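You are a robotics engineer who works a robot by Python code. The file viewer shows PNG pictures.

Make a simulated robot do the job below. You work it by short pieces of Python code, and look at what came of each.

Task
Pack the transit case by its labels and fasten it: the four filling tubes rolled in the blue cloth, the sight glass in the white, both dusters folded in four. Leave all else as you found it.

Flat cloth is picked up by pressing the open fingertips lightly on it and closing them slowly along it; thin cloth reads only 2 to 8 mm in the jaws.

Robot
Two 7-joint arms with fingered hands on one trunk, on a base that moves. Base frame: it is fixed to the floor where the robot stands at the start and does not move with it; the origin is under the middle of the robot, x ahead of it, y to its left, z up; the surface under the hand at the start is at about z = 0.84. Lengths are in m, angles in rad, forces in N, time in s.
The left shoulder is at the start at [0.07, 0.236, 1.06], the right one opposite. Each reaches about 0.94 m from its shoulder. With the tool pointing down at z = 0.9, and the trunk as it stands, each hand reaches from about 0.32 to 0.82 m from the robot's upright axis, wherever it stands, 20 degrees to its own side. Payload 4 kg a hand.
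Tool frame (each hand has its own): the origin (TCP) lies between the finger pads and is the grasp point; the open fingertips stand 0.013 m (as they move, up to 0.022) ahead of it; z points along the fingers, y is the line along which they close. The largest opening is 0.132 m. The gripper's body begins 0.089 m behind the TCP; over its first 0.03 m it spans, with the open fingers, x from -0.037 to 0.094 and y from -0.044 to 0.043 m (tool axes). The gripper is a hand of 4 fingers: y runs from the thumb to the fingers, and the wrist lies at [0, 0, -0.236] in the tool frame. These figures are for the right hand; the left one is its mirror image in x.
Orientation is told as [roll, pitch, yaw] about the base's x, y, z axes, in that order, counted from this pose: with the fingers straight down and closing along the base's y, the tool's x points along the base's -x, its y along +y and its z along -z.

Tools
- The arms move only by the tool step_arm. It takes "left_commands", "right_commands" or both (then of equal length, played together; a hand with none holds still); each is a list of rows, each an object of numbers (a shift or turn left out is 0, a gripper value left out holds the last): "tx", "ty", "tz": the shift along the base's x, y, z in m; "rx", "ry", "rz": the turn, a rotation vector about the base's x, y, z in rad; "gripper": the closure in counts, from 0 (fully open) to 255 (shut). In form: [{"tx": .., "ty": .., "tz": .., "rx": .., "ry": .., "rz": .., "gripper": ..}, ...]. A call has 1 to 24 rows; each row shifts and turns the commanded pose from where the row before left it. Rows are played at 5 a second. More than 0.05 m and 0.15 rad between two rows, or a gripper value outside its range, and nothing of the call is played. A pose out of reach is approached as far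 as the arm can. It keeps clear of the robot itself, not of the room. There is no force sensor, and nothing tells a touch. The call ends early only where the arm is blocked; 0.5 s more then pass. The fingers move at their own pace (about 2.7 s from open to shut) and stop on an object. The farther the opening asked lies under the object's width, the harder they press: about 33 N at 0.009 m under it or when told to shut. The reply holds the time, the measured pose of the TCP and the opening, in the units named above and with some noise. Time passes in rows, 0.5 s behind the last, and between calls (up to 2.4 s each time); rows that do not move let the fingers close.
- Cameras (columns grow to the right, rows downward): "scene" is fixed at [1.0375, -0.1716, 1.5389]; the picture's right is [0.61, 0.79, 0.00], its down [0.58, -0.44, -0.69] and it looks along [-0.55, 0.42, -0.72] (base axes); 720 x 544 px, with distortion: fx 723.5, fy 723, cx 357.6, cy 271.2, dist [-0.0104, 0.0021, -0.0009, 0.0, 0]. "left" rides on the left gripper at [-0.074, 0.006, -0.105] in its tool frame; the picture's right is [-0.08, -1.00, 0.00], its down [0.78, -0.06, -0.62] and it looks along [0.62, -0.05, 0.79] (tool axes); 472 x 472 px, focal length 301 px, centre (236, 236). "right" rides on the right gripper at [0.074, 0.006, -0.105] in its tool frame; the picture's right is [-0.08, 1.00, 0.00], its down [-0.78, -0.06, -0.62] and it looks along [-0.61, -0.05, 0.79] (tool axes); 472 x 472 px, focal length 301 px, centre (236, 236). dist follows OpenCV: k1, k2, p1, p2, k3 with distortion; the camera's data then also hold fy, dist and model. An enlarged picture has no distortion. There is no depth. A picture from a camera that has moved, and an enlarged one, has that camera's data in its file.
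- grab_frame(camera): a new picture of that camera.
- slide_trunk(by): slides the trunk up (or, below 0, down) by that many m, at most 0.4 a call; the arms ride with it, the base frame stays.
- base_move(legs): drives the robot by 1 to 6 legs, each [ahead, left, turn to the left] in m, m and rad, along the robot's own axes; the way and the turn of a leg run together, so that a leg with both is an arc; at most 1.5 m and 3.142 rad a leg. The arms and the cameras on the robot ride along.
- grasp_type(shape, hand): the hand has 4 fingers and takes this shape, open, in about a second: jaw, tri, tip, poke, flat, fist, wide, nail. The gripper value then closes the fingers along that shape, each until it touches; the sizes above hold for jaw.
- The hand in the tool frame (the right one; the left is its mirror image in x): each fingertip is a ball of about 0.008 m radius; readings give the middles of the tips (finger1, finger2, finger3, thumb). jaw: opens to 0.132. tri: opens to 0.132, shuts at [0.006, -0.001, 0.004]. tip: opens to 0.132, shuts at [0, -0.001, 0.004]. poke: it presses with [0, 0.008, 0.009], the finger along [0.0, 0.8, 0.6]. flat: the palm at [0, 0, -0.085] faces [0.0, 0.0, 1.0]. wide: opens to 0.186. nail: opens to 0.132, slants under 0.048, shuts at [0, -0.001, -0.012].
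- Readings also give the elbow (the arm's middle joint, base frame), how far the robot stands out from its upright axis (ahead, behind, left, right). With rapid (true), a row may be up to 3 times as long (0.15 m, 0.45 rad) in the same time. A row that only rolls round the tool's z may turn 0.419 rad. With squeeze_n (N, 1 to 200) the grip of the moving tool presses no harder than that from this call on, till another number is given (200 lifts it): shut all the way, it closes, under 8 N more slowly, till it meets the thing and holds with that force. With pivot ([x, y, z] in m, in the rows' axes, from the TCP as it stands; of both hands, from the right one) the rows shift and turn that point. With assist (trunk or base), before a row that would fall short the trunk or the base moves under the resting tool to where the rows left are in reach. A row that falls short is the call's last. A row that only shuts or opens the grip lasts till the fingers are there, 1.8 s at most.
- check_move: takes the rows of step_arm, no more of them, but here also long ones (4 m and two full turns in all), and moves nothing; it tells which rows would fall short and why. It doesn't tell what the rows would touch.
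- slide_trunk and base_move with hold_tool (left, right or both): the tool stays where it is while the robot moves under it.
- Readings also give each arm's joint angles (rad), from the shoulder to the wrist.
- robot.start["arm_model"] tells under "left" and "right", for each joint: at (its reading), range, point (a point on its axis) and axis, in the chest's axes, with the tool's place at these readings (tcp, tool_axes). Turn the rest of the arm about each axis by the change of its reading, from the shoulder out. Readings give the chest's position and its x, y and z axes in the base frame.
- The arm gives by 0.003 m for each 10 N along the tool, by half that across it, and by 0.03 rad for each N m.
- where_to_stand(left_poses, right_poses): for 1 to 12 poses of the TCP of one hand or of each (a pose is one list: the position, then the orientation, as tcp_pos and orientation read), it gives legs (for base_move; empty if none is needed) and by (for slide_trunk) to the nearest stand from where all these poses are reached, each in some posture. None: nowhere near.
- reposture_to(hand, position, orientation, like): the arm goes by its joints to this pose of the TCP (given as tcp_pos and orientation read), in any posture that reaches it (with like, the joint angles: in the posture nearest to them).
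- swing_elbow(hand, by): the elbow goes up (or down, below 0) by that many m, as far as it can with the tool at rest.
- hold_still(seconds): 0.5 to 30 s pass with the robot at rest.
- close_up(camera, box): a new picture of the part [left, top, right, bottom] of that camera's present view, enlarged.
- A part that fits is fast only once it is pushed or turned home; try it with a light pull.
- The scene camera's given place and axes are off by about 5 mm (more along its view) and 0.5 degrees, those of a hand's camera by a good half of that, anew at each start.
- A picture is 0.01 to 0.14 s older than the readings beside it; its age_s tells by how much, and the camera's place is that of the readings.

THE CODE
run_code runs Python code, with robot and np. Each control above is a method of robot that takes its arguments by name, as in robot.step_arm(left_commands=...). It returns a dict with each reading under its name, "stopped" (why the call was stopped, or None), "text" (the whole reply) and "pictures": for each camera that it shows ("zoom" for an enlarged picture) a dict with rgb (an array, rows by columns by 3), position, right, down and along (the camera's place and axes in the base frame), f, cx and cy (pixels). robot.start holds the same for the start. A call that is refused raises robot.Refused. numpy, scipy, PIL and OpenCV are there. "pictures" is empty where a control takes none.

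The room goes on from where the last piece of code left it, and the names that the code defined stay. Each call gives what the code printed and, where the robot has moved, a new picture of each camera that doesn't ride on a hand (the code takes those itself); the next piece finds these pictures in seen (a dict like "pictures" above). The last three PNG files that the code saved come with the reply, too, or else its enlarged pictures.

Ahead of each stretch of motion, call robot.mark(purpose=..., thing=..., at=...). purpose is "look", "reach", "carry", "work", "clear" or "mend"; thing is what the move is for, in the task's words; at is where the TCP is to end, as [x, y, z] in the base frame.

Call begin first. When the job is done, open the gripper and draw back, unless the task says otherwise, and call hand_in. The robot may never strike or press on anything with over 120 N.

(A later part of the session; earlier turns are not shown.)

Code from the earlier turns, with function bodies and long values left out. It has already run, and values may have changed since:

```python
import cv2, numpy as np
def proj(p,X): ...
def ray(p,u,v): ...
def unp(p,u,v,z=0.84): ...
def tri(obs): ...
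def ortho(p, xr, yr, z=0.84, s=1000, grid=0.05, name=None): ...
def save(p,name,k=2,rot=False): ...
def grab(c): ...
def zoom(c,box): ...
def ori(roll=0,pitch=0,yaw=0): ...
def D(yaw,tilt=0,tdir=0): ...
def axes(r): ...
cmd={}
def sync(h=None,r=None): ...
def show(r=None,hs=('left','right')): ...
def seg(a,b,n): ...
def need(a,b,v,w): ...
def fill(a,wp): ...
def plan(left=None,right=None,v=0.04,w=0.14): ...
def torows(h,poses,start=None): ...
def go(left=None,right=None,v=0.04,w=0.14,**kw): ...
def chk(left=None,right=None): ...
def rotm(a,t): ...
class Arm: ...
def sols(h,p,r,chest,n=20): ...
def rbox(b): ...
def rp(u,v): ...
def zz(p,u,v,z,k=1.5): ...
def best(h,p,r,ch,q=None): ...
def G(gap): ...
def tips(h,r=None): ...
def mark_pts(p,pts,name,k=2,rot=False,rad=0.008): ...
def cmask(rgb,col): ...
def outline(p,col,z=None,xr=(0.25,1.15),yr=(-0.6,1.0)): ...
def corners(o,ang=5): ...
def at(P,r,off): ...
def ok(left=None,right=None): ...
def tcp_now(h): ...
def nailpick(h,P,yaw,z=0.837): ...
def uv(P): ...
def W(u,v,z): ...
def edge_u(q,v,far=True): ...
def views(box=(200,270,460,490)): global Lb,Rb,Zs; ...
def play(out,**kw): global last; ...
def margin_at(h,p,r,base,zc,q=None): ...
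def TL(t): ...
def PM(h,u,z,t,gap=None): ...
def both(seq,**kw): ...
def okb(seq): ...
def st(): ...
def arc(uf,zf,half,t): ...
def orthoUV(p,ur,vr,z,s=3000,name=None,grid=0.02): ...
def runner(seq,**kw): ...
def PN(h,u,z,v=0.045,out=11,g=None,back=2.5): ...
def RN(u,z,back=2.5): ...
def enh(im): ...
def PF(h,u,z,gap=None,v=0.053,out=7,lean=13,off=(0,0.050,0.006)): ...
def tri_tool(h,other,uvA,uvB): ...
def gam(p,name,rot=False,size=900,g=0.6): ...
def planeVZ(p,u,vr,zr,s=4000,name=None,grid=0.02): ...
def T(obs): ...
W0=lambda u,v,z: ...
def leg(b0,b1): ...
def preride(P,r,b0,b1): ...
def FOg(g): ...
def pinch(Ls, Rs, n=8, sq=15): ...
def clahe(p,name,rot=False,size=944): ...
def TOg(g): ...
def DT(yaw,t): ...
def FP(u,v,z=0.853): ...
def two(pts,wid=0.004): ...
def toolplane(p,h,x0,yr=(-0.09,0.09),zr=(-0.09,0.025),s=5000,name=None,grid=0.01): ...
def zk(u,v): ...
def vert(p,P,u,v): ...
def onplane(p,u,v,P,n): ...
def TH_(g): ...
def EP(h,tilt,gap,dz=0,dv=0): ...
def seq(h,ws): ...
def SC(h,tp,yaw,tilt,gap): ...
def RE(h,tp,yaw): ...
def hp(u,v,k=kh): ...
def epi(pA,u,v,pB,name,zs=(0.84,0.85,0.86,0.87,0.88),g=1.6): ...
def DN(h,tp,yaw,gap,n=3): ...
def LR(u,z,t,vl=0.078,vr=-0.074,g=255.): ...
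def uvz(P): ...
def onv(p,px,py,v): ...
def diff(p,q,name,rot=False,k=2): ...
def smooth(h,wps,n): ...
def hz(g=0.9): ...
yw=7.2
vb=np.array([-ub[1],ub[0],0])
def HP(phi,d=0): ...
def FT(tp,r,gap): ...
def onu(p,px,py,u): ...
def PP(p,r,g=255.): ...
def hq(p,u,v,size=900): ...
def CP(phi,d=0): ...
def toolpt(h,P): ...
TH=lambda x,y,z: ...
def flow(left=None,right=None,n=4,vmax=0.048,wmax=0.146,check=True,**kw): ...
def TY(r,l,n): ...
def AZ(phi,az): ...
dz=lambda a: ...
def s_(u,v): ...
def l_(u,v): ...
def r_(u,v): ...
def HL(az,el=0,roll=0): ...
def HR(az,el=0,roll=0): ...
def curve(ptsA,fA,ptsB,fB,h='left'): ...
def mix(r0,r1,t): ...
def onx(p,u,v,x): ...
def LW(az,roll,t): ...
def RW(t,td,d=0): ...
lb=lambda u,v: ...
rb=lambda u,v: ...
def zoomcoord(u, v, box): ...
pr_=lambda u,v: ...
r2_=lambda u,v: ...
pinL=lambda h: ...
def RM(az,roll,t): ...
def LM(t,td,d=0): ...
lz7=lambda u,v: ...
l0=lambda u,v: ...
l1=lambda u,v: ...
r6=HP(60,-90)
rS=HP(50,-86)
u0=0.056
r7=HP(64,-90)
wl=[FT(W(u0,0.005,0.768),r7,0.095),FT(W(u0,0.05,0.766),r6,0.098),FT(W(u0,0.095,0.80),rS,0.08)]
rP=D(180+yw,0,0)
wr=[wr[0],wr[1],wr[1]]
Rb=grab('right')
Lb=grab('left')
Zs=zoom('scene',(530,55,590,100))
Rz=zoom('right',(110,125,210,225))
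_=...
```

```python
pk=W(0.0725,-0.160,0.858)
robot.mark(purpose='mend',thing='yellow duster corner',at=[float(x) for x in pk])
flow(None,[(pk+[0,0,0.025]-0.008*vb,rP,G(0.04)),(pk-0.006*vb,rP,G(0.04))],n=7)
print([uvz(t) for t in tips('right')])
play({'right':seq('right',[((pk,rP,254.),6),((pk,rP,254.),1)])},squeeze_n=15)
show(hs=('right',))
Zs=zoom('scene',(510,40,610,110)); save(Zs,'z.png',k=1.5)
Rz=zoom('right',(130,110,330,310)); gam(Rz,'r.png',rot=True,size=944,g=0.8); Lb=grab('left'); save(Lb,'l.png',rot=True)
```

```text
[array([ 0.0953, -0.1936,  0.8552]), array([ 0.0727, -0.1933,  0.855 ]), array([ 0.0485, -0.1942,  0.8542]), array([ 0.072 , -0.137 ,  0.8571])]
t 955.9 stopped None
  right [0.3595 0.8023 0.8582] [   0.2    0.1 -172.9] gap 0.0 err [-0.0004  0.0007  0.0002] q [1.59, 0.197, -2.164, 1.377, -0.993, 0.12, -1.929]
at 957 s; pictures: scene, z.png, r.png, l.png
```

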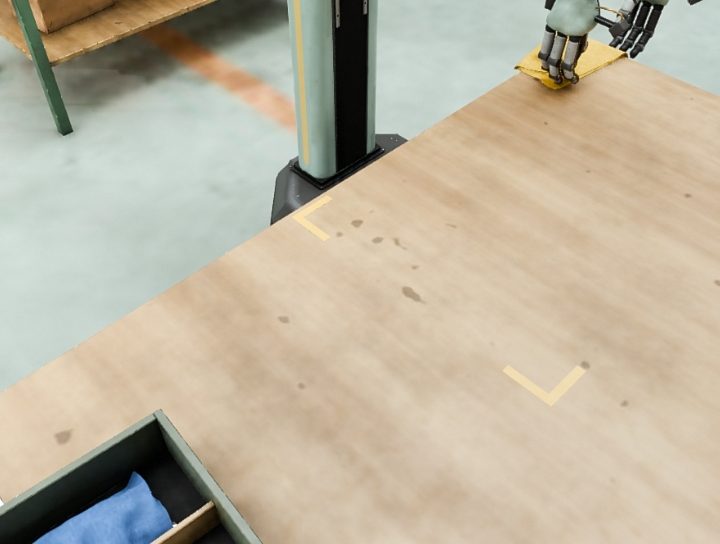

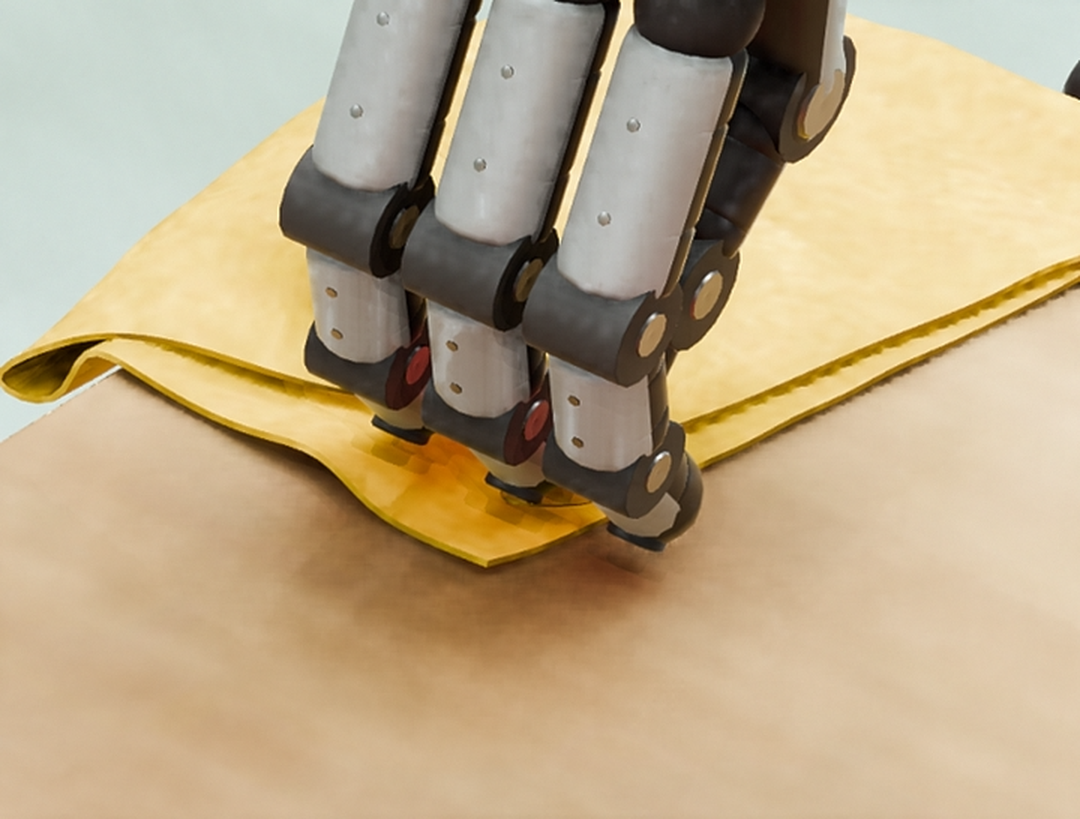

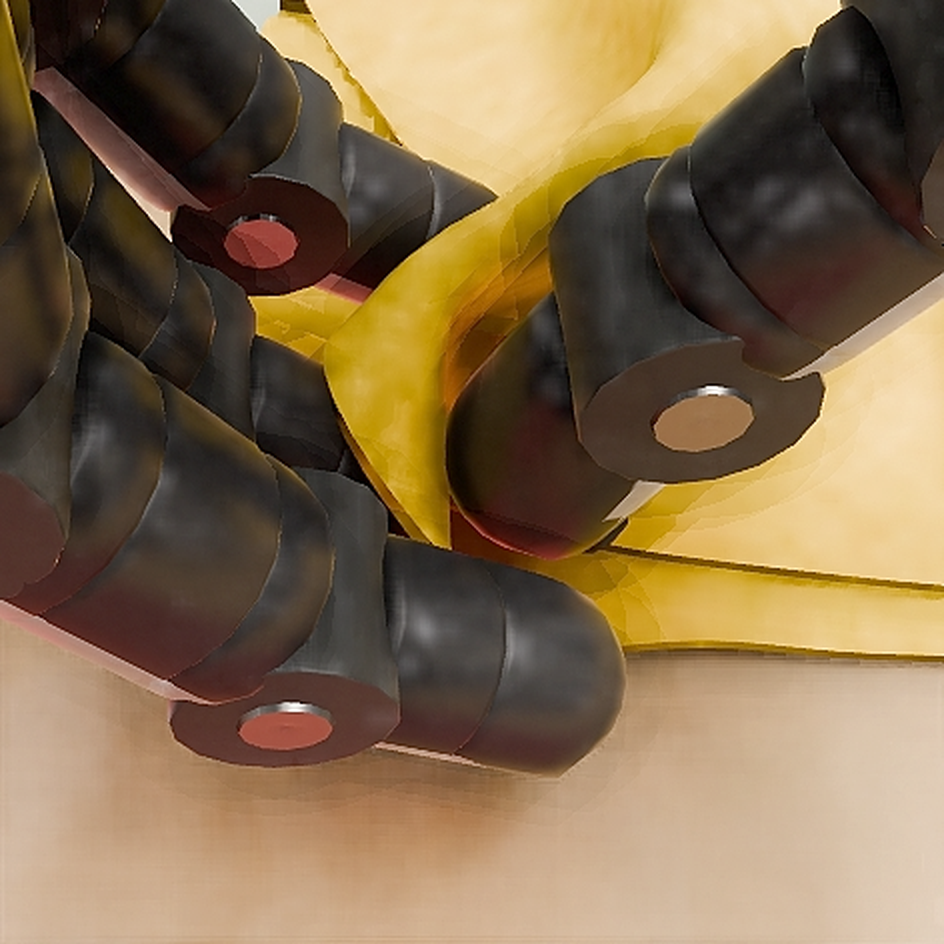

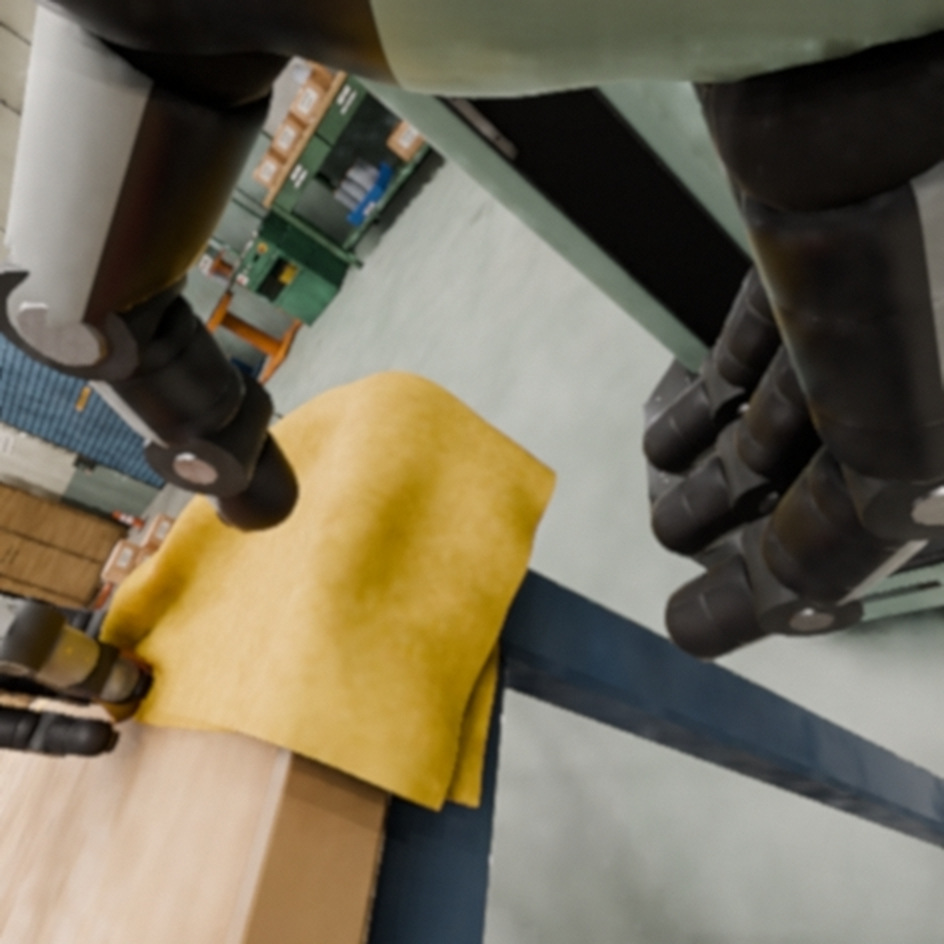

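```python
flow(None,[(W(0.072,-0.170,0.874),rP,254.),(W(0.072,-0.195,0.872),rP,254.)],n=8)
show(hs=('right',))
Zs=zoom('scene',(480,10,650,130)); save(Zs,'z.png',k=1.5)
Rb=grab('right'); save(Rb,'r.png',rot=True); Lb=grab('left'); save(Lb,'l.png',rot=True)
```

```text
t 959.3 stopped None
  right [0.3636 0.765  0.8747] [   0.2    0.1 -172.9] gap 0.0 err [-0.0001 -0.0018  0.0027] q [1.634, 0.295, -2.169, 1.461, -0.997, 0.113, -1.957]
at 961 s; pictures: scene, z.png, r.png, l.png
```

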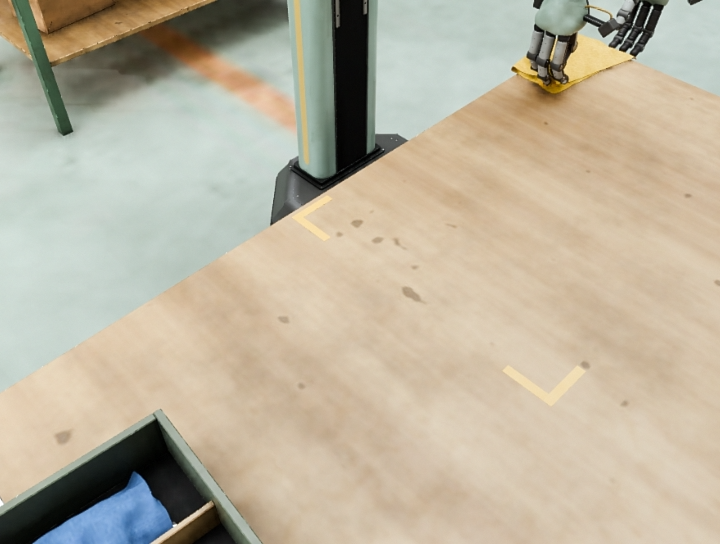

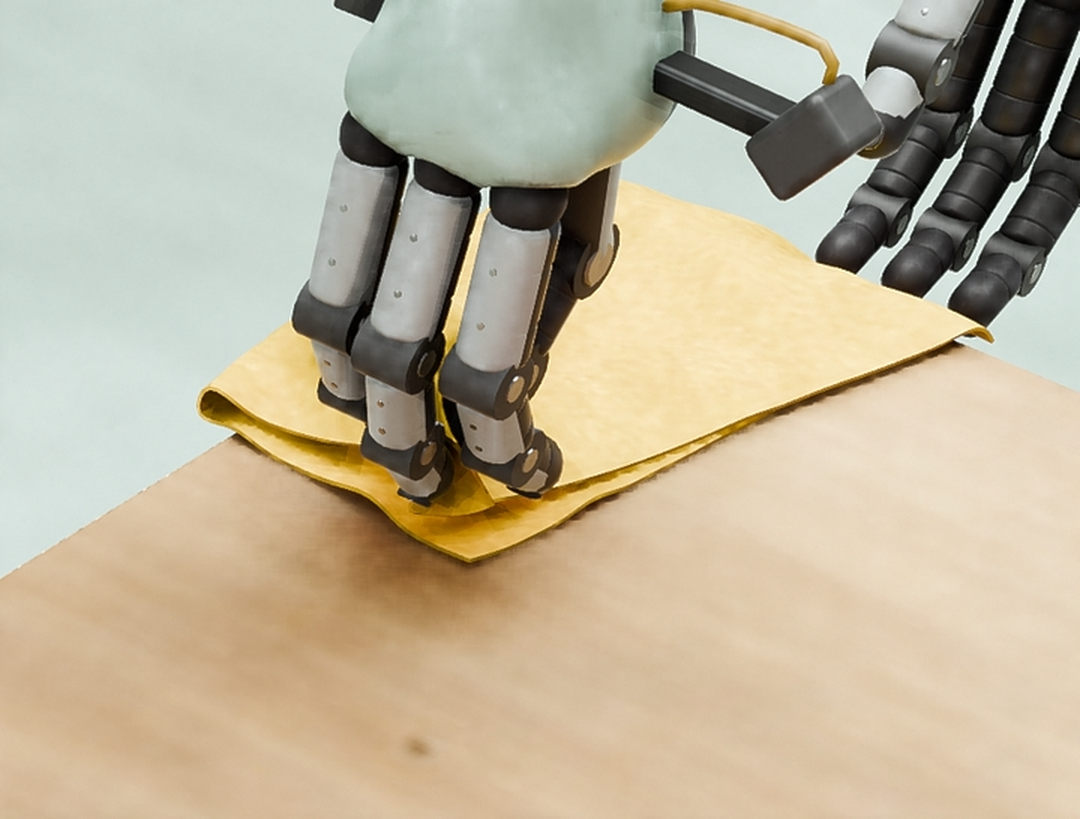

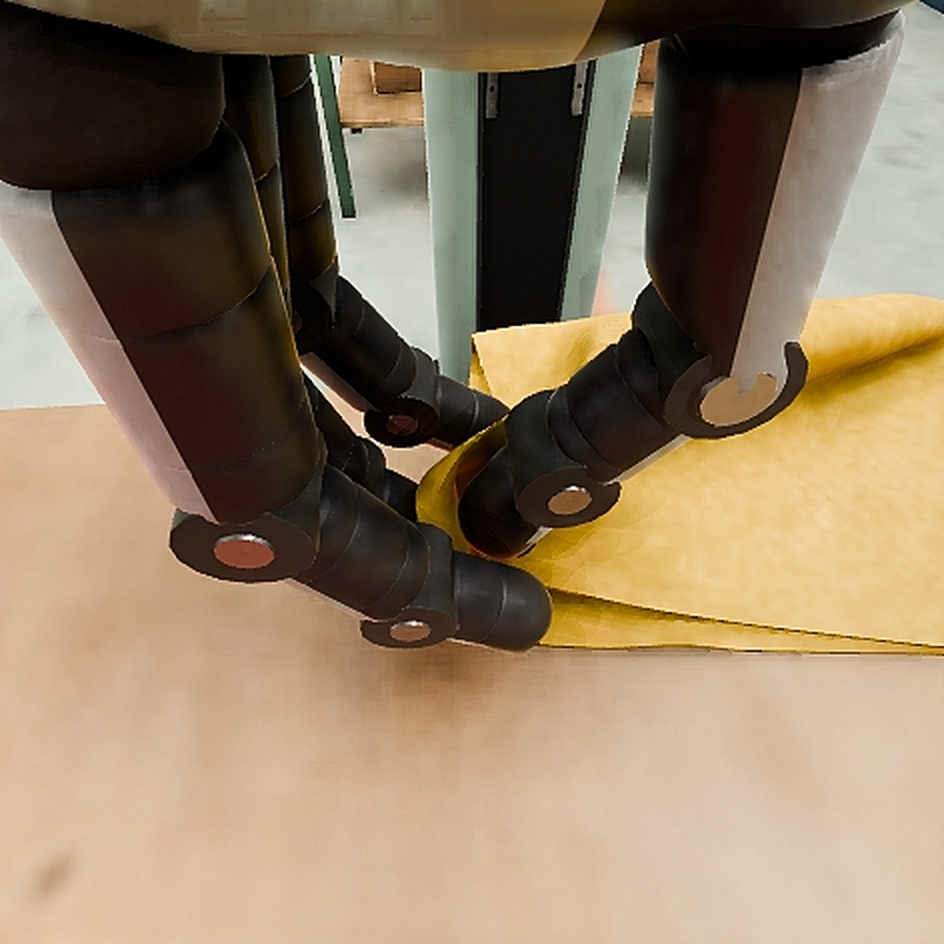

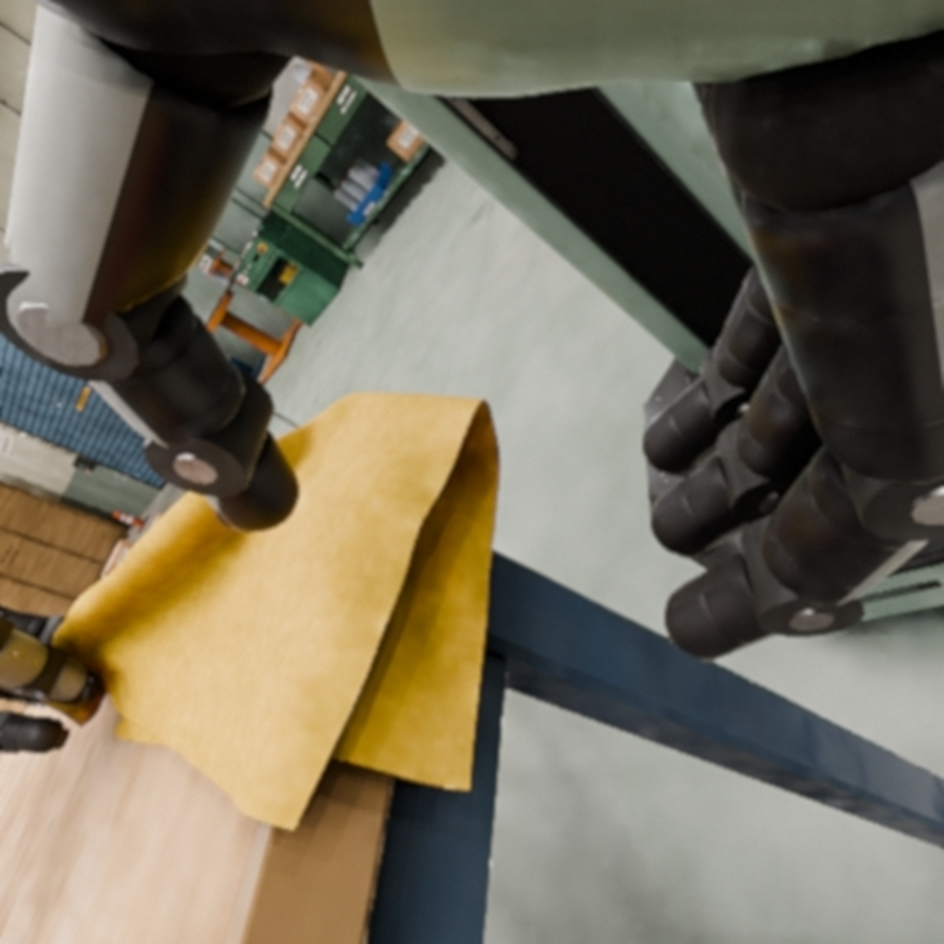

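```python
print('top corner'); T([s_(992,341),lb(293,829)])
Rb2=Rb
for z in (0.85,0.84,0.83): print(z,[uvz(unp(Lb,*rp(*q),z))[:2] for q in [(293,829),(350,722),(400,590),(425,515),(470,425),(485,401)]])
print('scene silhouette',[[uvz(zz(Zs,*q,z))[:2] for q in [(975,322),(900,290),(815,262),(770,228),(625,182)]] for z in (0.843,)])
for z in (0.81,0.80,0.79): print('low',z,[uvz(unp(Lb,*rp(*q),z))[:2] for q in [(470,790),(485,620),(498,470)]])
print('bottom right corner',uvz(zz(Zs,470,560,0.841)),'bottom far at table edge',uvz(unp(Lb,*rp(333,758),0.838)),'top far at edge',uvz(unp(Lb,*rp(272,825),0.84)),uvz(zz(Zs,955,340,0.842)))
Z2=zoom('scene',(525,55,585,105)); save(Z2,'z.png',k=1.5)
Lz=zoom('left',(380,70,472,170)); gam(Lz,'l.png',rot=True,size=800,g=0.7)
Lz2=zoom('left',(190,40,390,290)); gam(Lz2,'l2.png',rot=True,size=800,g=1.2)
```

```text
top corner
[0.3856 0.9818 0.8342] [0.1207 0.0156] [0.0005 0.0005]
0.85 [array([0.122 , 0.0493]), array([0.106, 0.061]), array([0.0839, 0.0688]), array([0.0694, 0.0726]), array([0.0529, 0.0831]), array([0.0491, 0.087 ])]
0.84 [array([0.1209, 0.0276]), array([0.1018, 0.0416]), array([0.0753, 0.051 ]), array([0.0579, 0.0555]), array([0.0382, 0.0681]), array([0.0335, 0.0728])]
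0.83 [array([0.1197, 0.0059]), array([0.0975, 0.0222]), array([0.0667, 0.0332]), array([0.0465, 0.0384]), array([0.0234, 0.0531]), array([0.018 , 0.0585])]
scene silhouette [[array([0.1183, 0.006 ]), array([0.0932, 0.0065]), array([0.0667, 0.0027]), array([0.0463, 0.0106]), array([-0.    ,  0.0032])]]
low 0.81 [array([0.109 , 0.0451]), array([0.0702, 0.0438]), array([0.0223, 0.0419])]
low 0.8 [array([0.107 , 0.0326]), array([0.0639, 0.031 ]), array([0.0107, 0.029 ])]
low 0.79 [array([0.1049, 0.02  ]), array([0.0576, 0.0183]), array([-0.0009,  0.0161])]
bottom right corner [ 0.0859 -0.2013  0.841 ] bottom far at table edge [0.1077 0.0338 0.838 ] top far at edge [0.1203 0.0168 0.84  ] [ 0.1189 -0.0054  0.842 ]
at 965 s; pictures: z.png, l.png, l2.png
```

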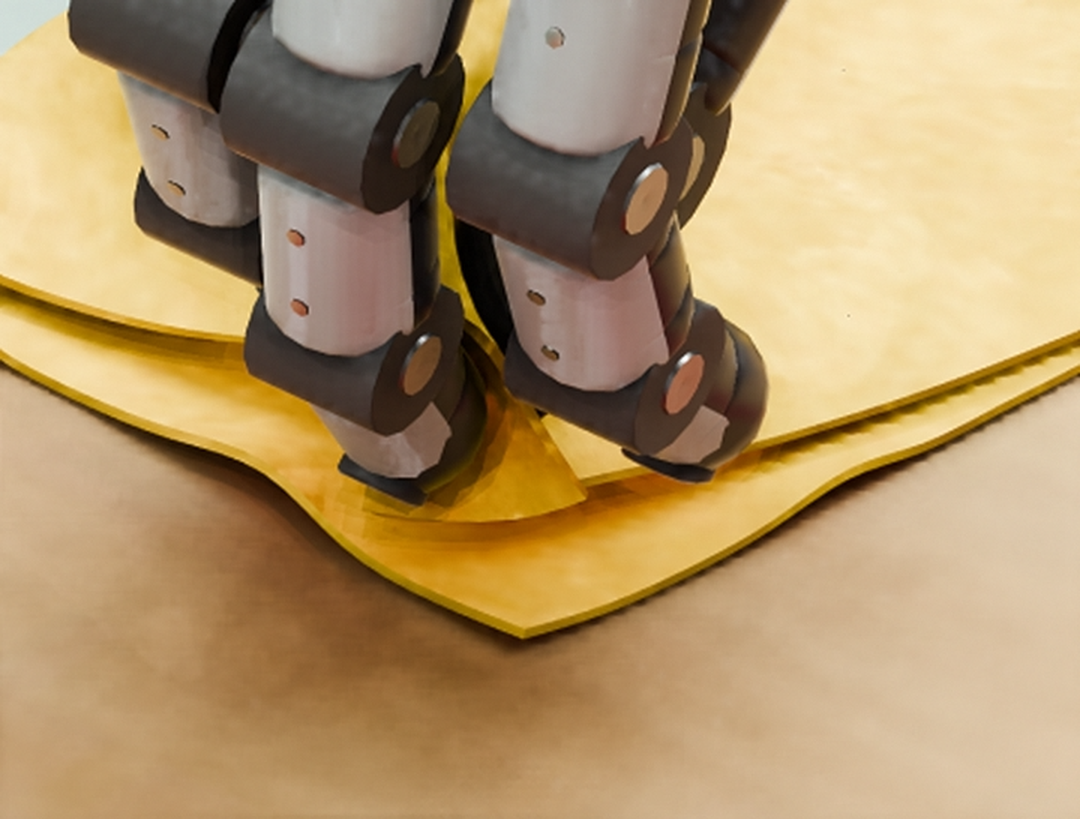

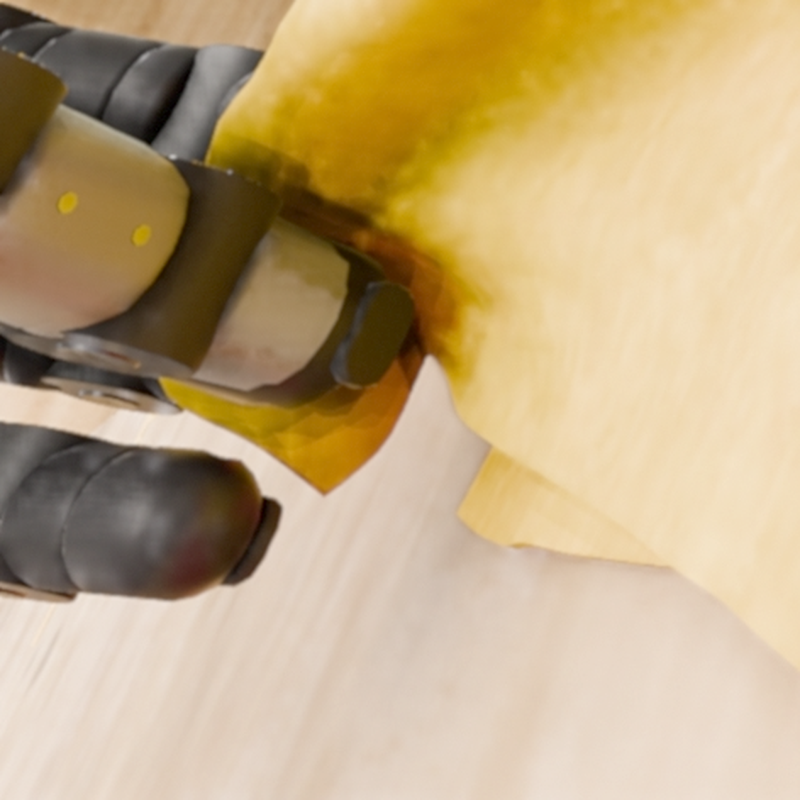

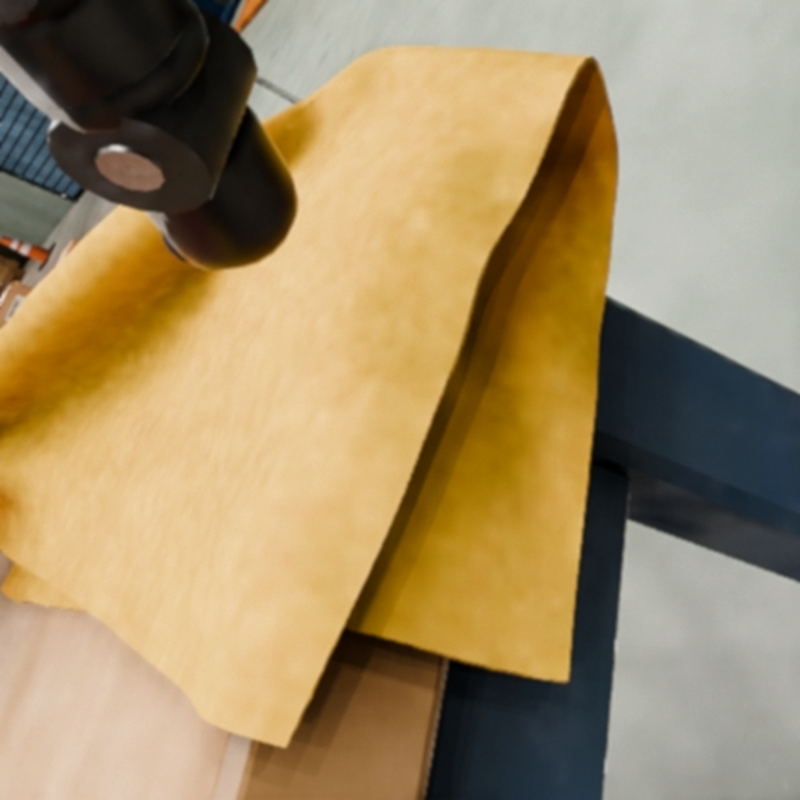

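```python
u0=0.058; rS=HP(50,-88)
wl=[FT(W(u0,0.04,0.803),rS,0.065),FT(W(u0,0.021,0.807),rS,0.06),FT(W(u0,0.0195,0.830),rS,0.04),FT(W(u0,0.016,0.844),rS,0.028)]
robot.mark(purpose='mend',thing='yellow duster',at=[float(x) for x in wl[-1][0]])
flow(wl,None,n=12)
print([uvz(t) for t in tips('left')])
Zs=zoom('scene',(560,10,690,110)); save(Zs,'z.png',k=1.5)
Lb=grab('left'); gam(Lb,'l.png',rot=True,size=944,g=0.7)
```

```text
[array([0.0811, 0.0183, 0.8468]), array([0.0581, 0.0156, 0.8464]), array([0.0348, 0.0155, 0.8463]), array([ 0.0595, -0.0119,  0.8833])]
at 969 s; pictures: scene, z.png, l.png
```

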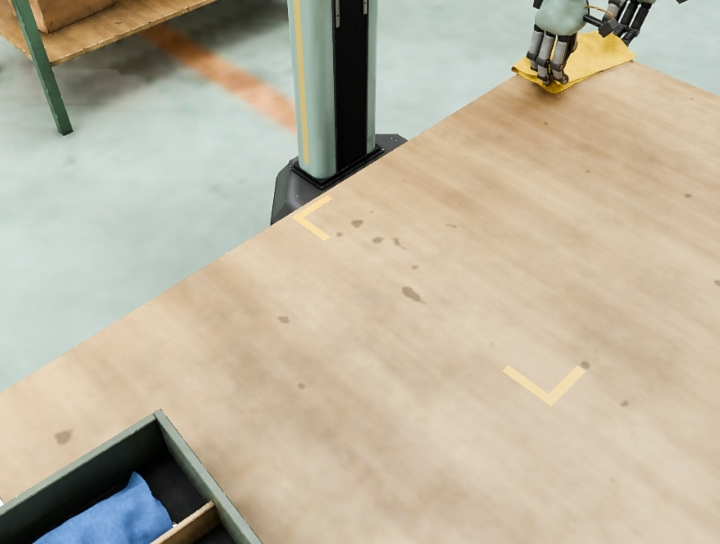

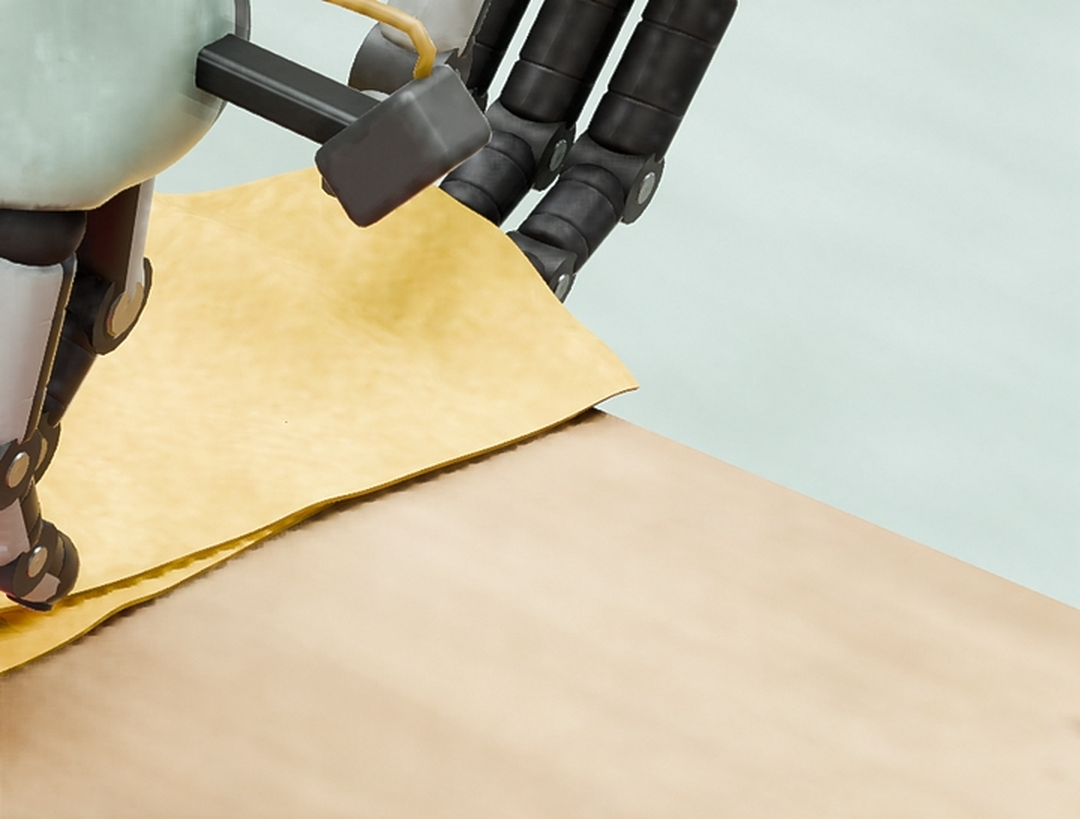

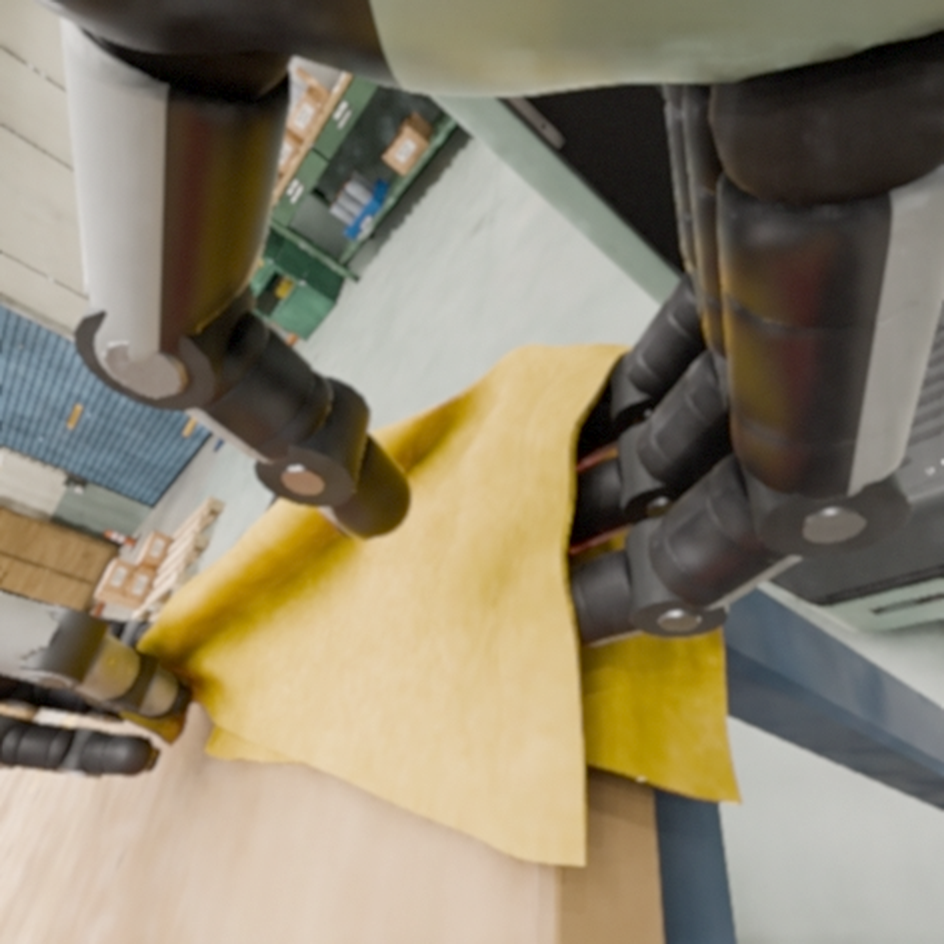

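```python
e1=FT(W(u0,0.013,0.849),rS,0.010); e2=FT(W(u0,0.012,0.851),rS,0.0); e2=(e2[0],e2[1],254.)
play({'left':seq('left',[(e1,2),(e2,2),(e2,2)])},squeeze_n=15)
print(uvz(pinL('left')),uvz(pinL('right')))
flow([PP(W(0.046,0.026,0.862),HP(50,-86),254.)],[PP(W(0.062,-0.187,0.868),rP,254.)],n=8)
show(); print(uvz(pinL('left')),uvz(pinL('right')))
Zs=zoom('scene',(490,10,660,130)); save(Zs,'z.png',k=1.5)
Rb=grab('right'); save(Rb,'r.png',rot=True); Lb=grab('left'); save(Lb,'l.png',rot=True)
```

```text
[0.0588 0.0091 0.8563] [ 0.073  -0.1948  0.868 ]
t 974.9 stopped None
  left [0.3096 0.9858 0.8656] [-50.2   0.1  10.8] gap 0.0001 err [-0.0001  0.      0.001 ] q [1.328, 0.81, -2.056, 1.534, -0.257, 0.464, -2.251]
  right [0.3533 0.7732 0.8735] [   0.2    0.1 -172.9] gap 0.0 err [ 0.0005 -0.0003  0.0015] q [1.63, 0.291, -2.161, 1.492, -1.002, 0.094, -1.927]
[0.0459 0.026  0.863 ] [ 0.0625 -0.1873  0.8695]
at 977 s; pictures: scene, z.png, r.png, l.png
```

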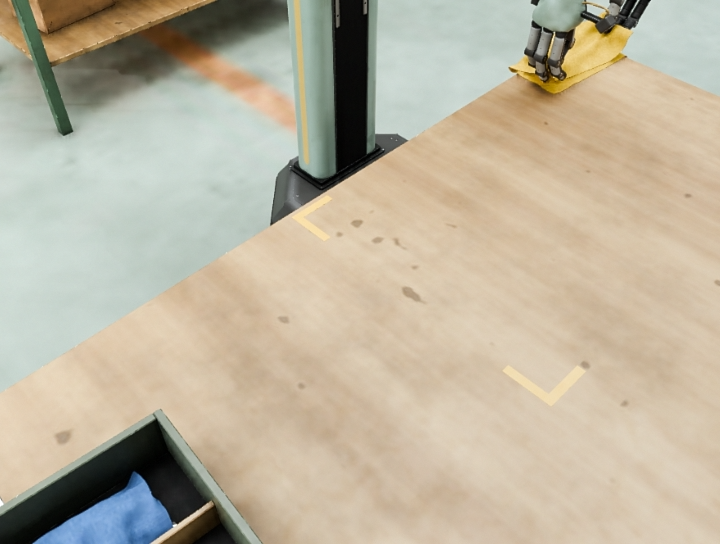

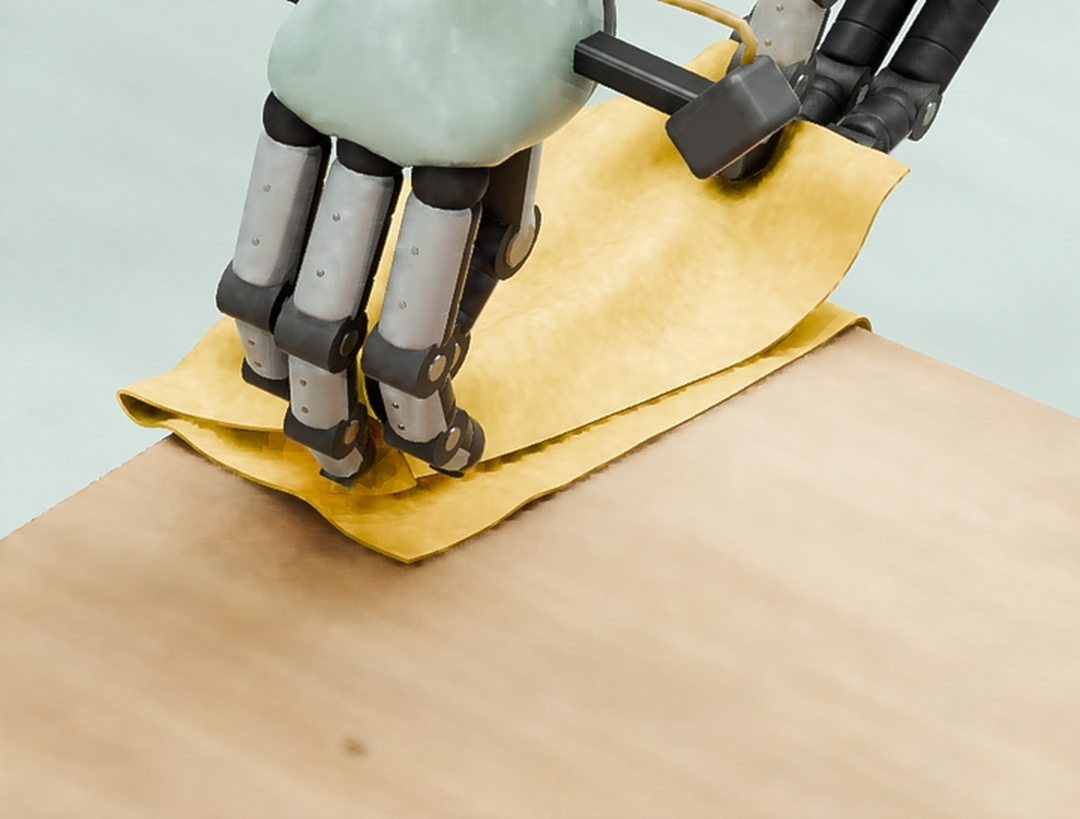

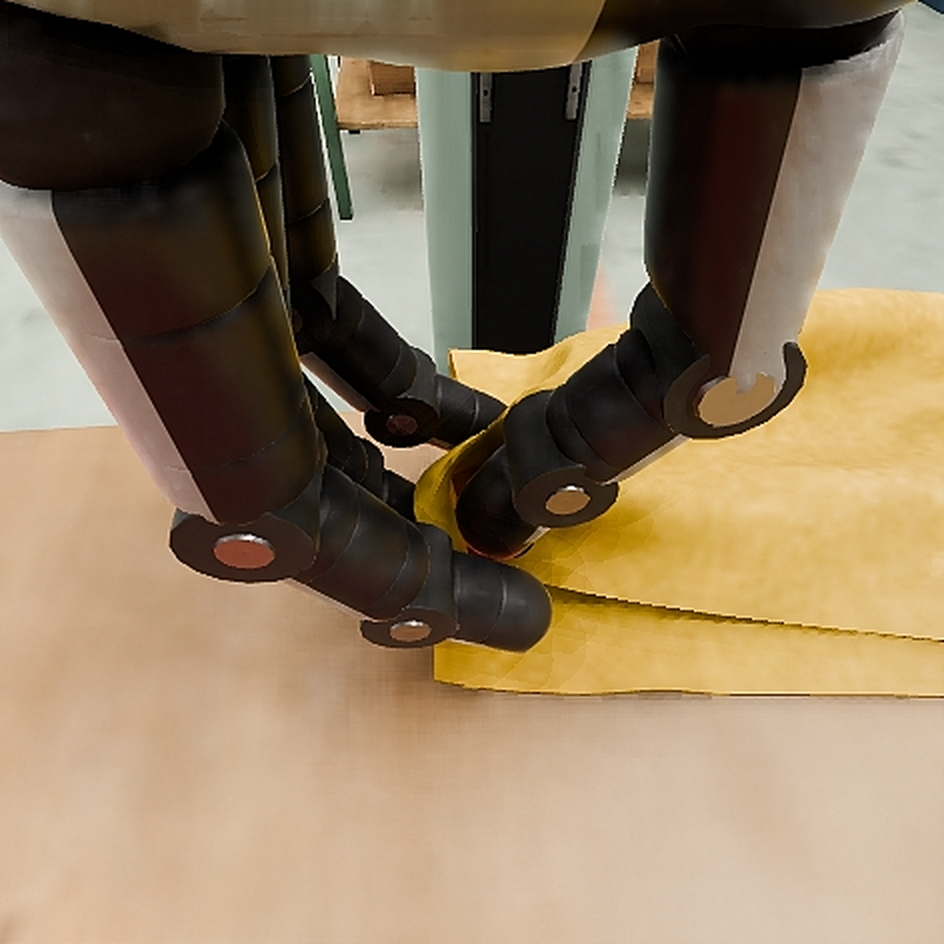

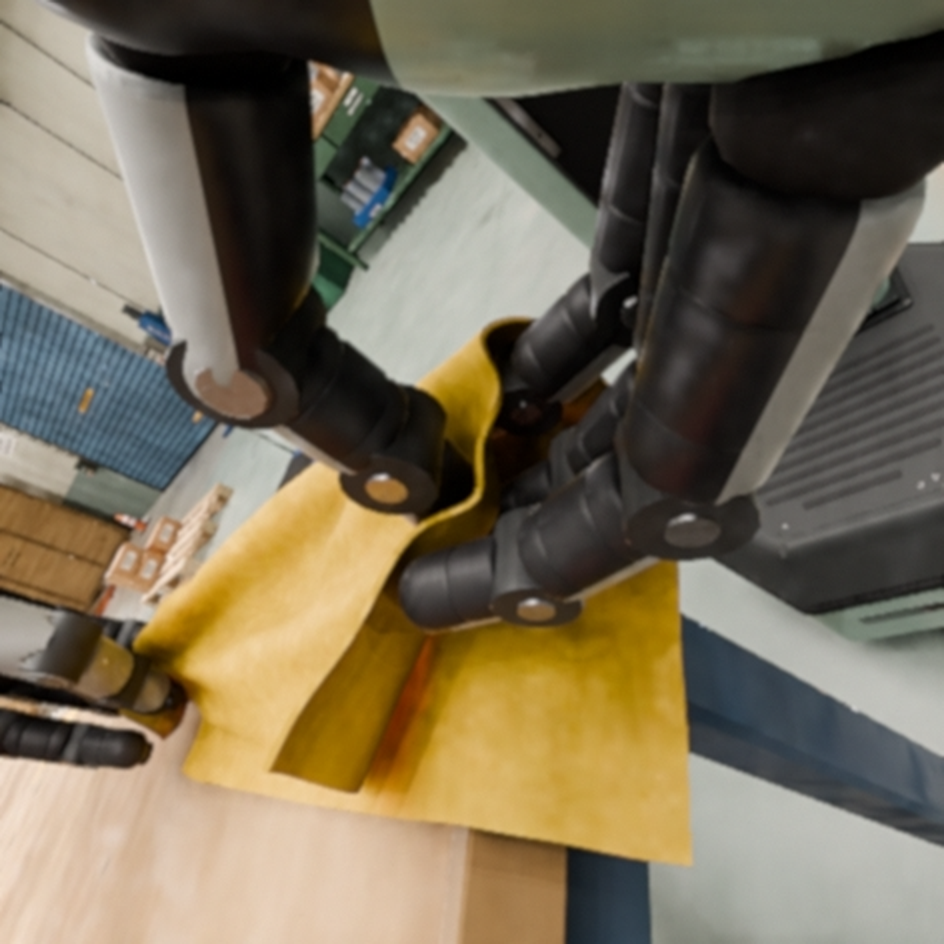

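```python
rR=RM(-90,90,45)
pR=PP(W(0.065,-0.192,0.863),rR,254.)
flow(None,[pR],n=6)
fR=pR[0]+axes(rR)@np.array([0,0.008,0.005]); oR=FT(fR,rR,0.035)
play({'right':seq('right',[(oR,5)])})
Zs0=zoom('scene',(490,10,660,130)); save(Zs0,'z0.png',k=1.5)
Rb=grab('right'); save(Rb,'r.png',rot=True); Lb=grab('left'); save(Lb,'l.png',rot=True)
```

```text
at 984 s; pictures: scene, z0.png, r.png, l.png
```

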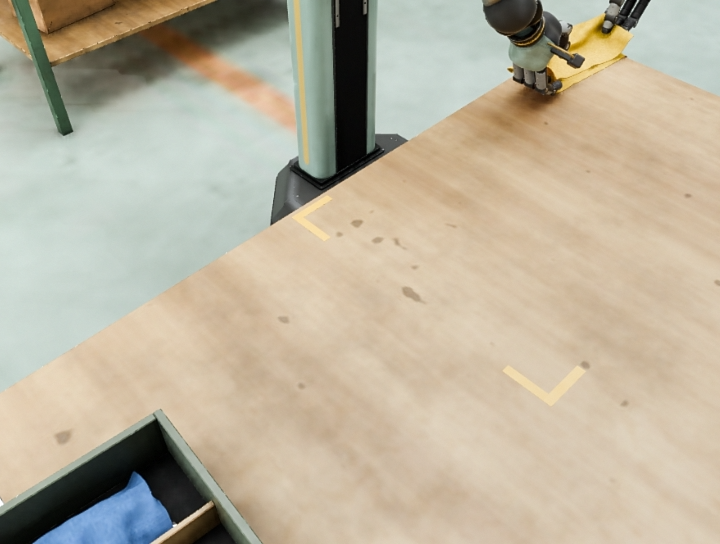

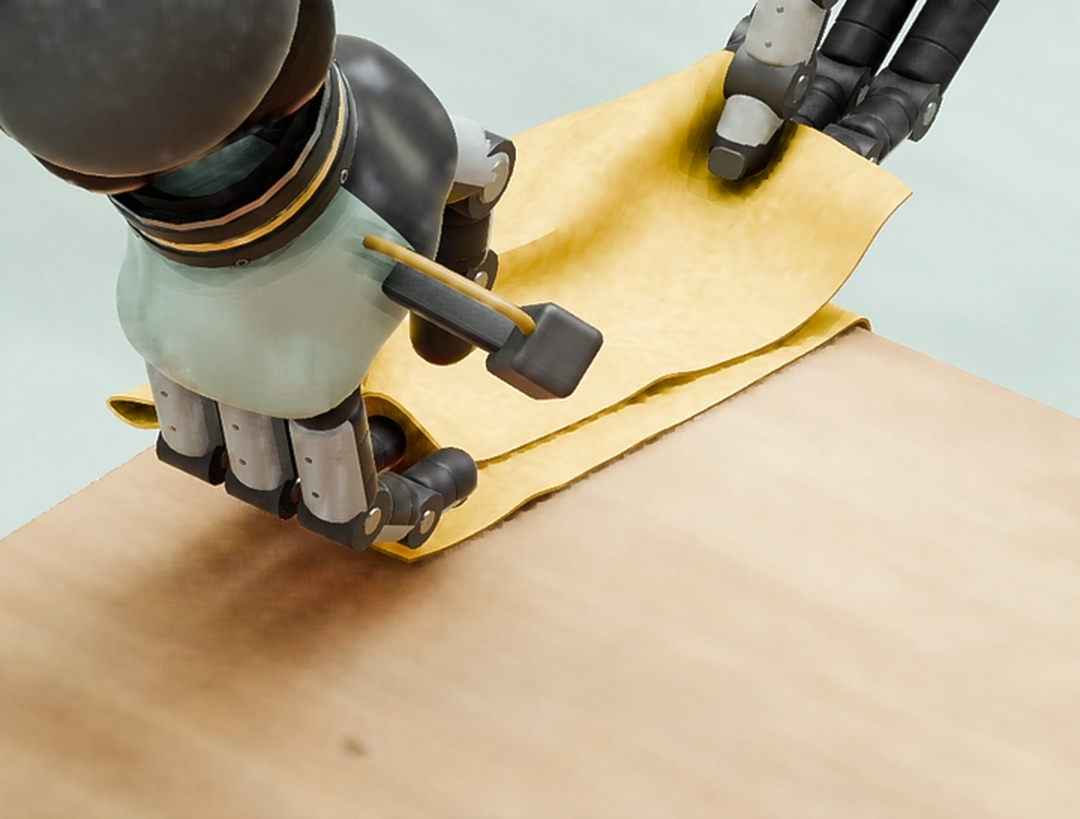

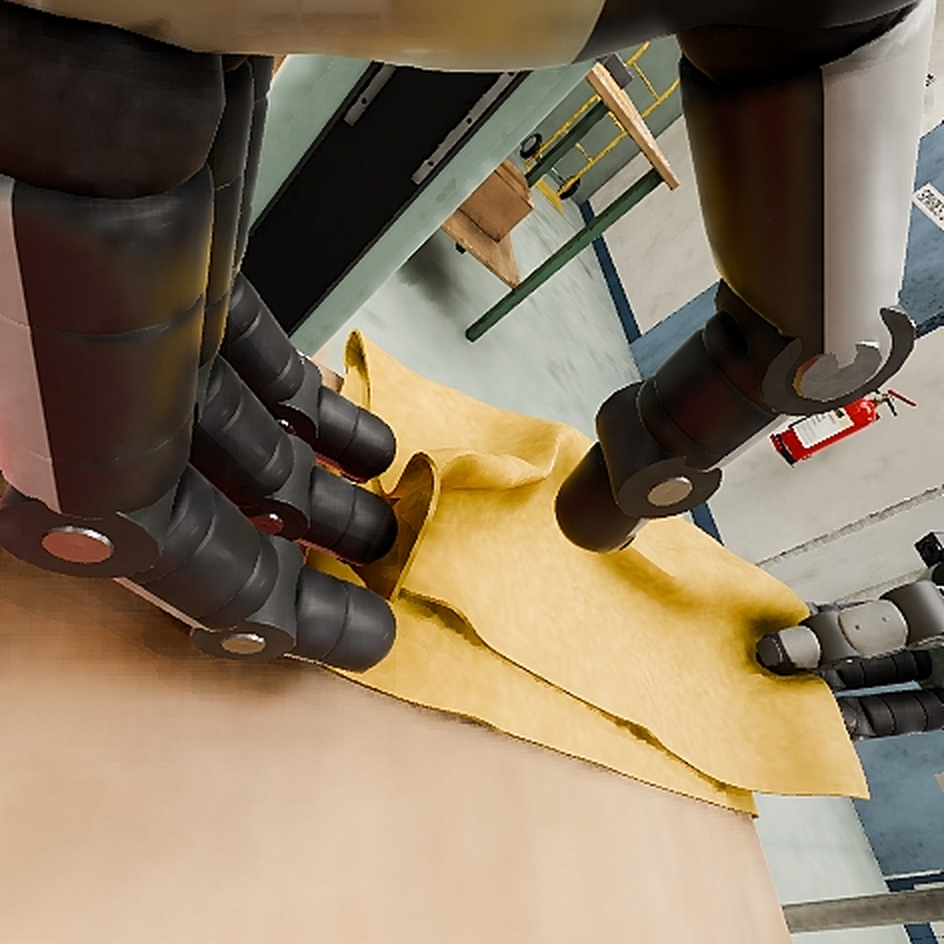

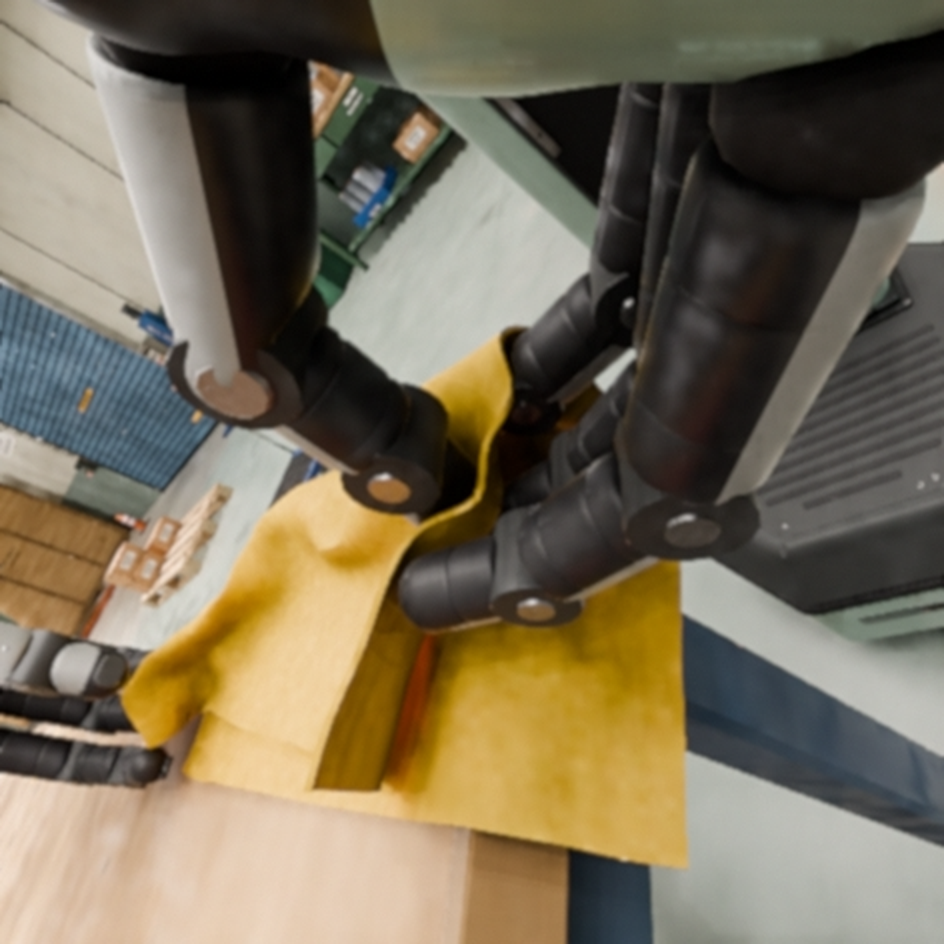

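```python
Rz=zoom('right',(220,150,330,260)); gam(Rz,'r.png',rot=True,size=944,g=0.8)
Lz=zoom('left',(350,60,450,160)); gam(Lz,'l.png',rot=True,size=944,g=0.8)
Zs=zoom('scene',(530,55,590,100)); save(Zs,'z.png',k=1.5)
print([uvz(t) for t in tips('right')])
```

```text
[array([ 0.0889, -0.1918,  0.8618]), array([ 0.0656, -0.1912,  0.8622]), array([ 0.0429, -0.1913,  0.8623]), array([ 0.0658, -0.1632,  0.8916])]
at 984 s; pictures: r.png, l.png, z.png
```

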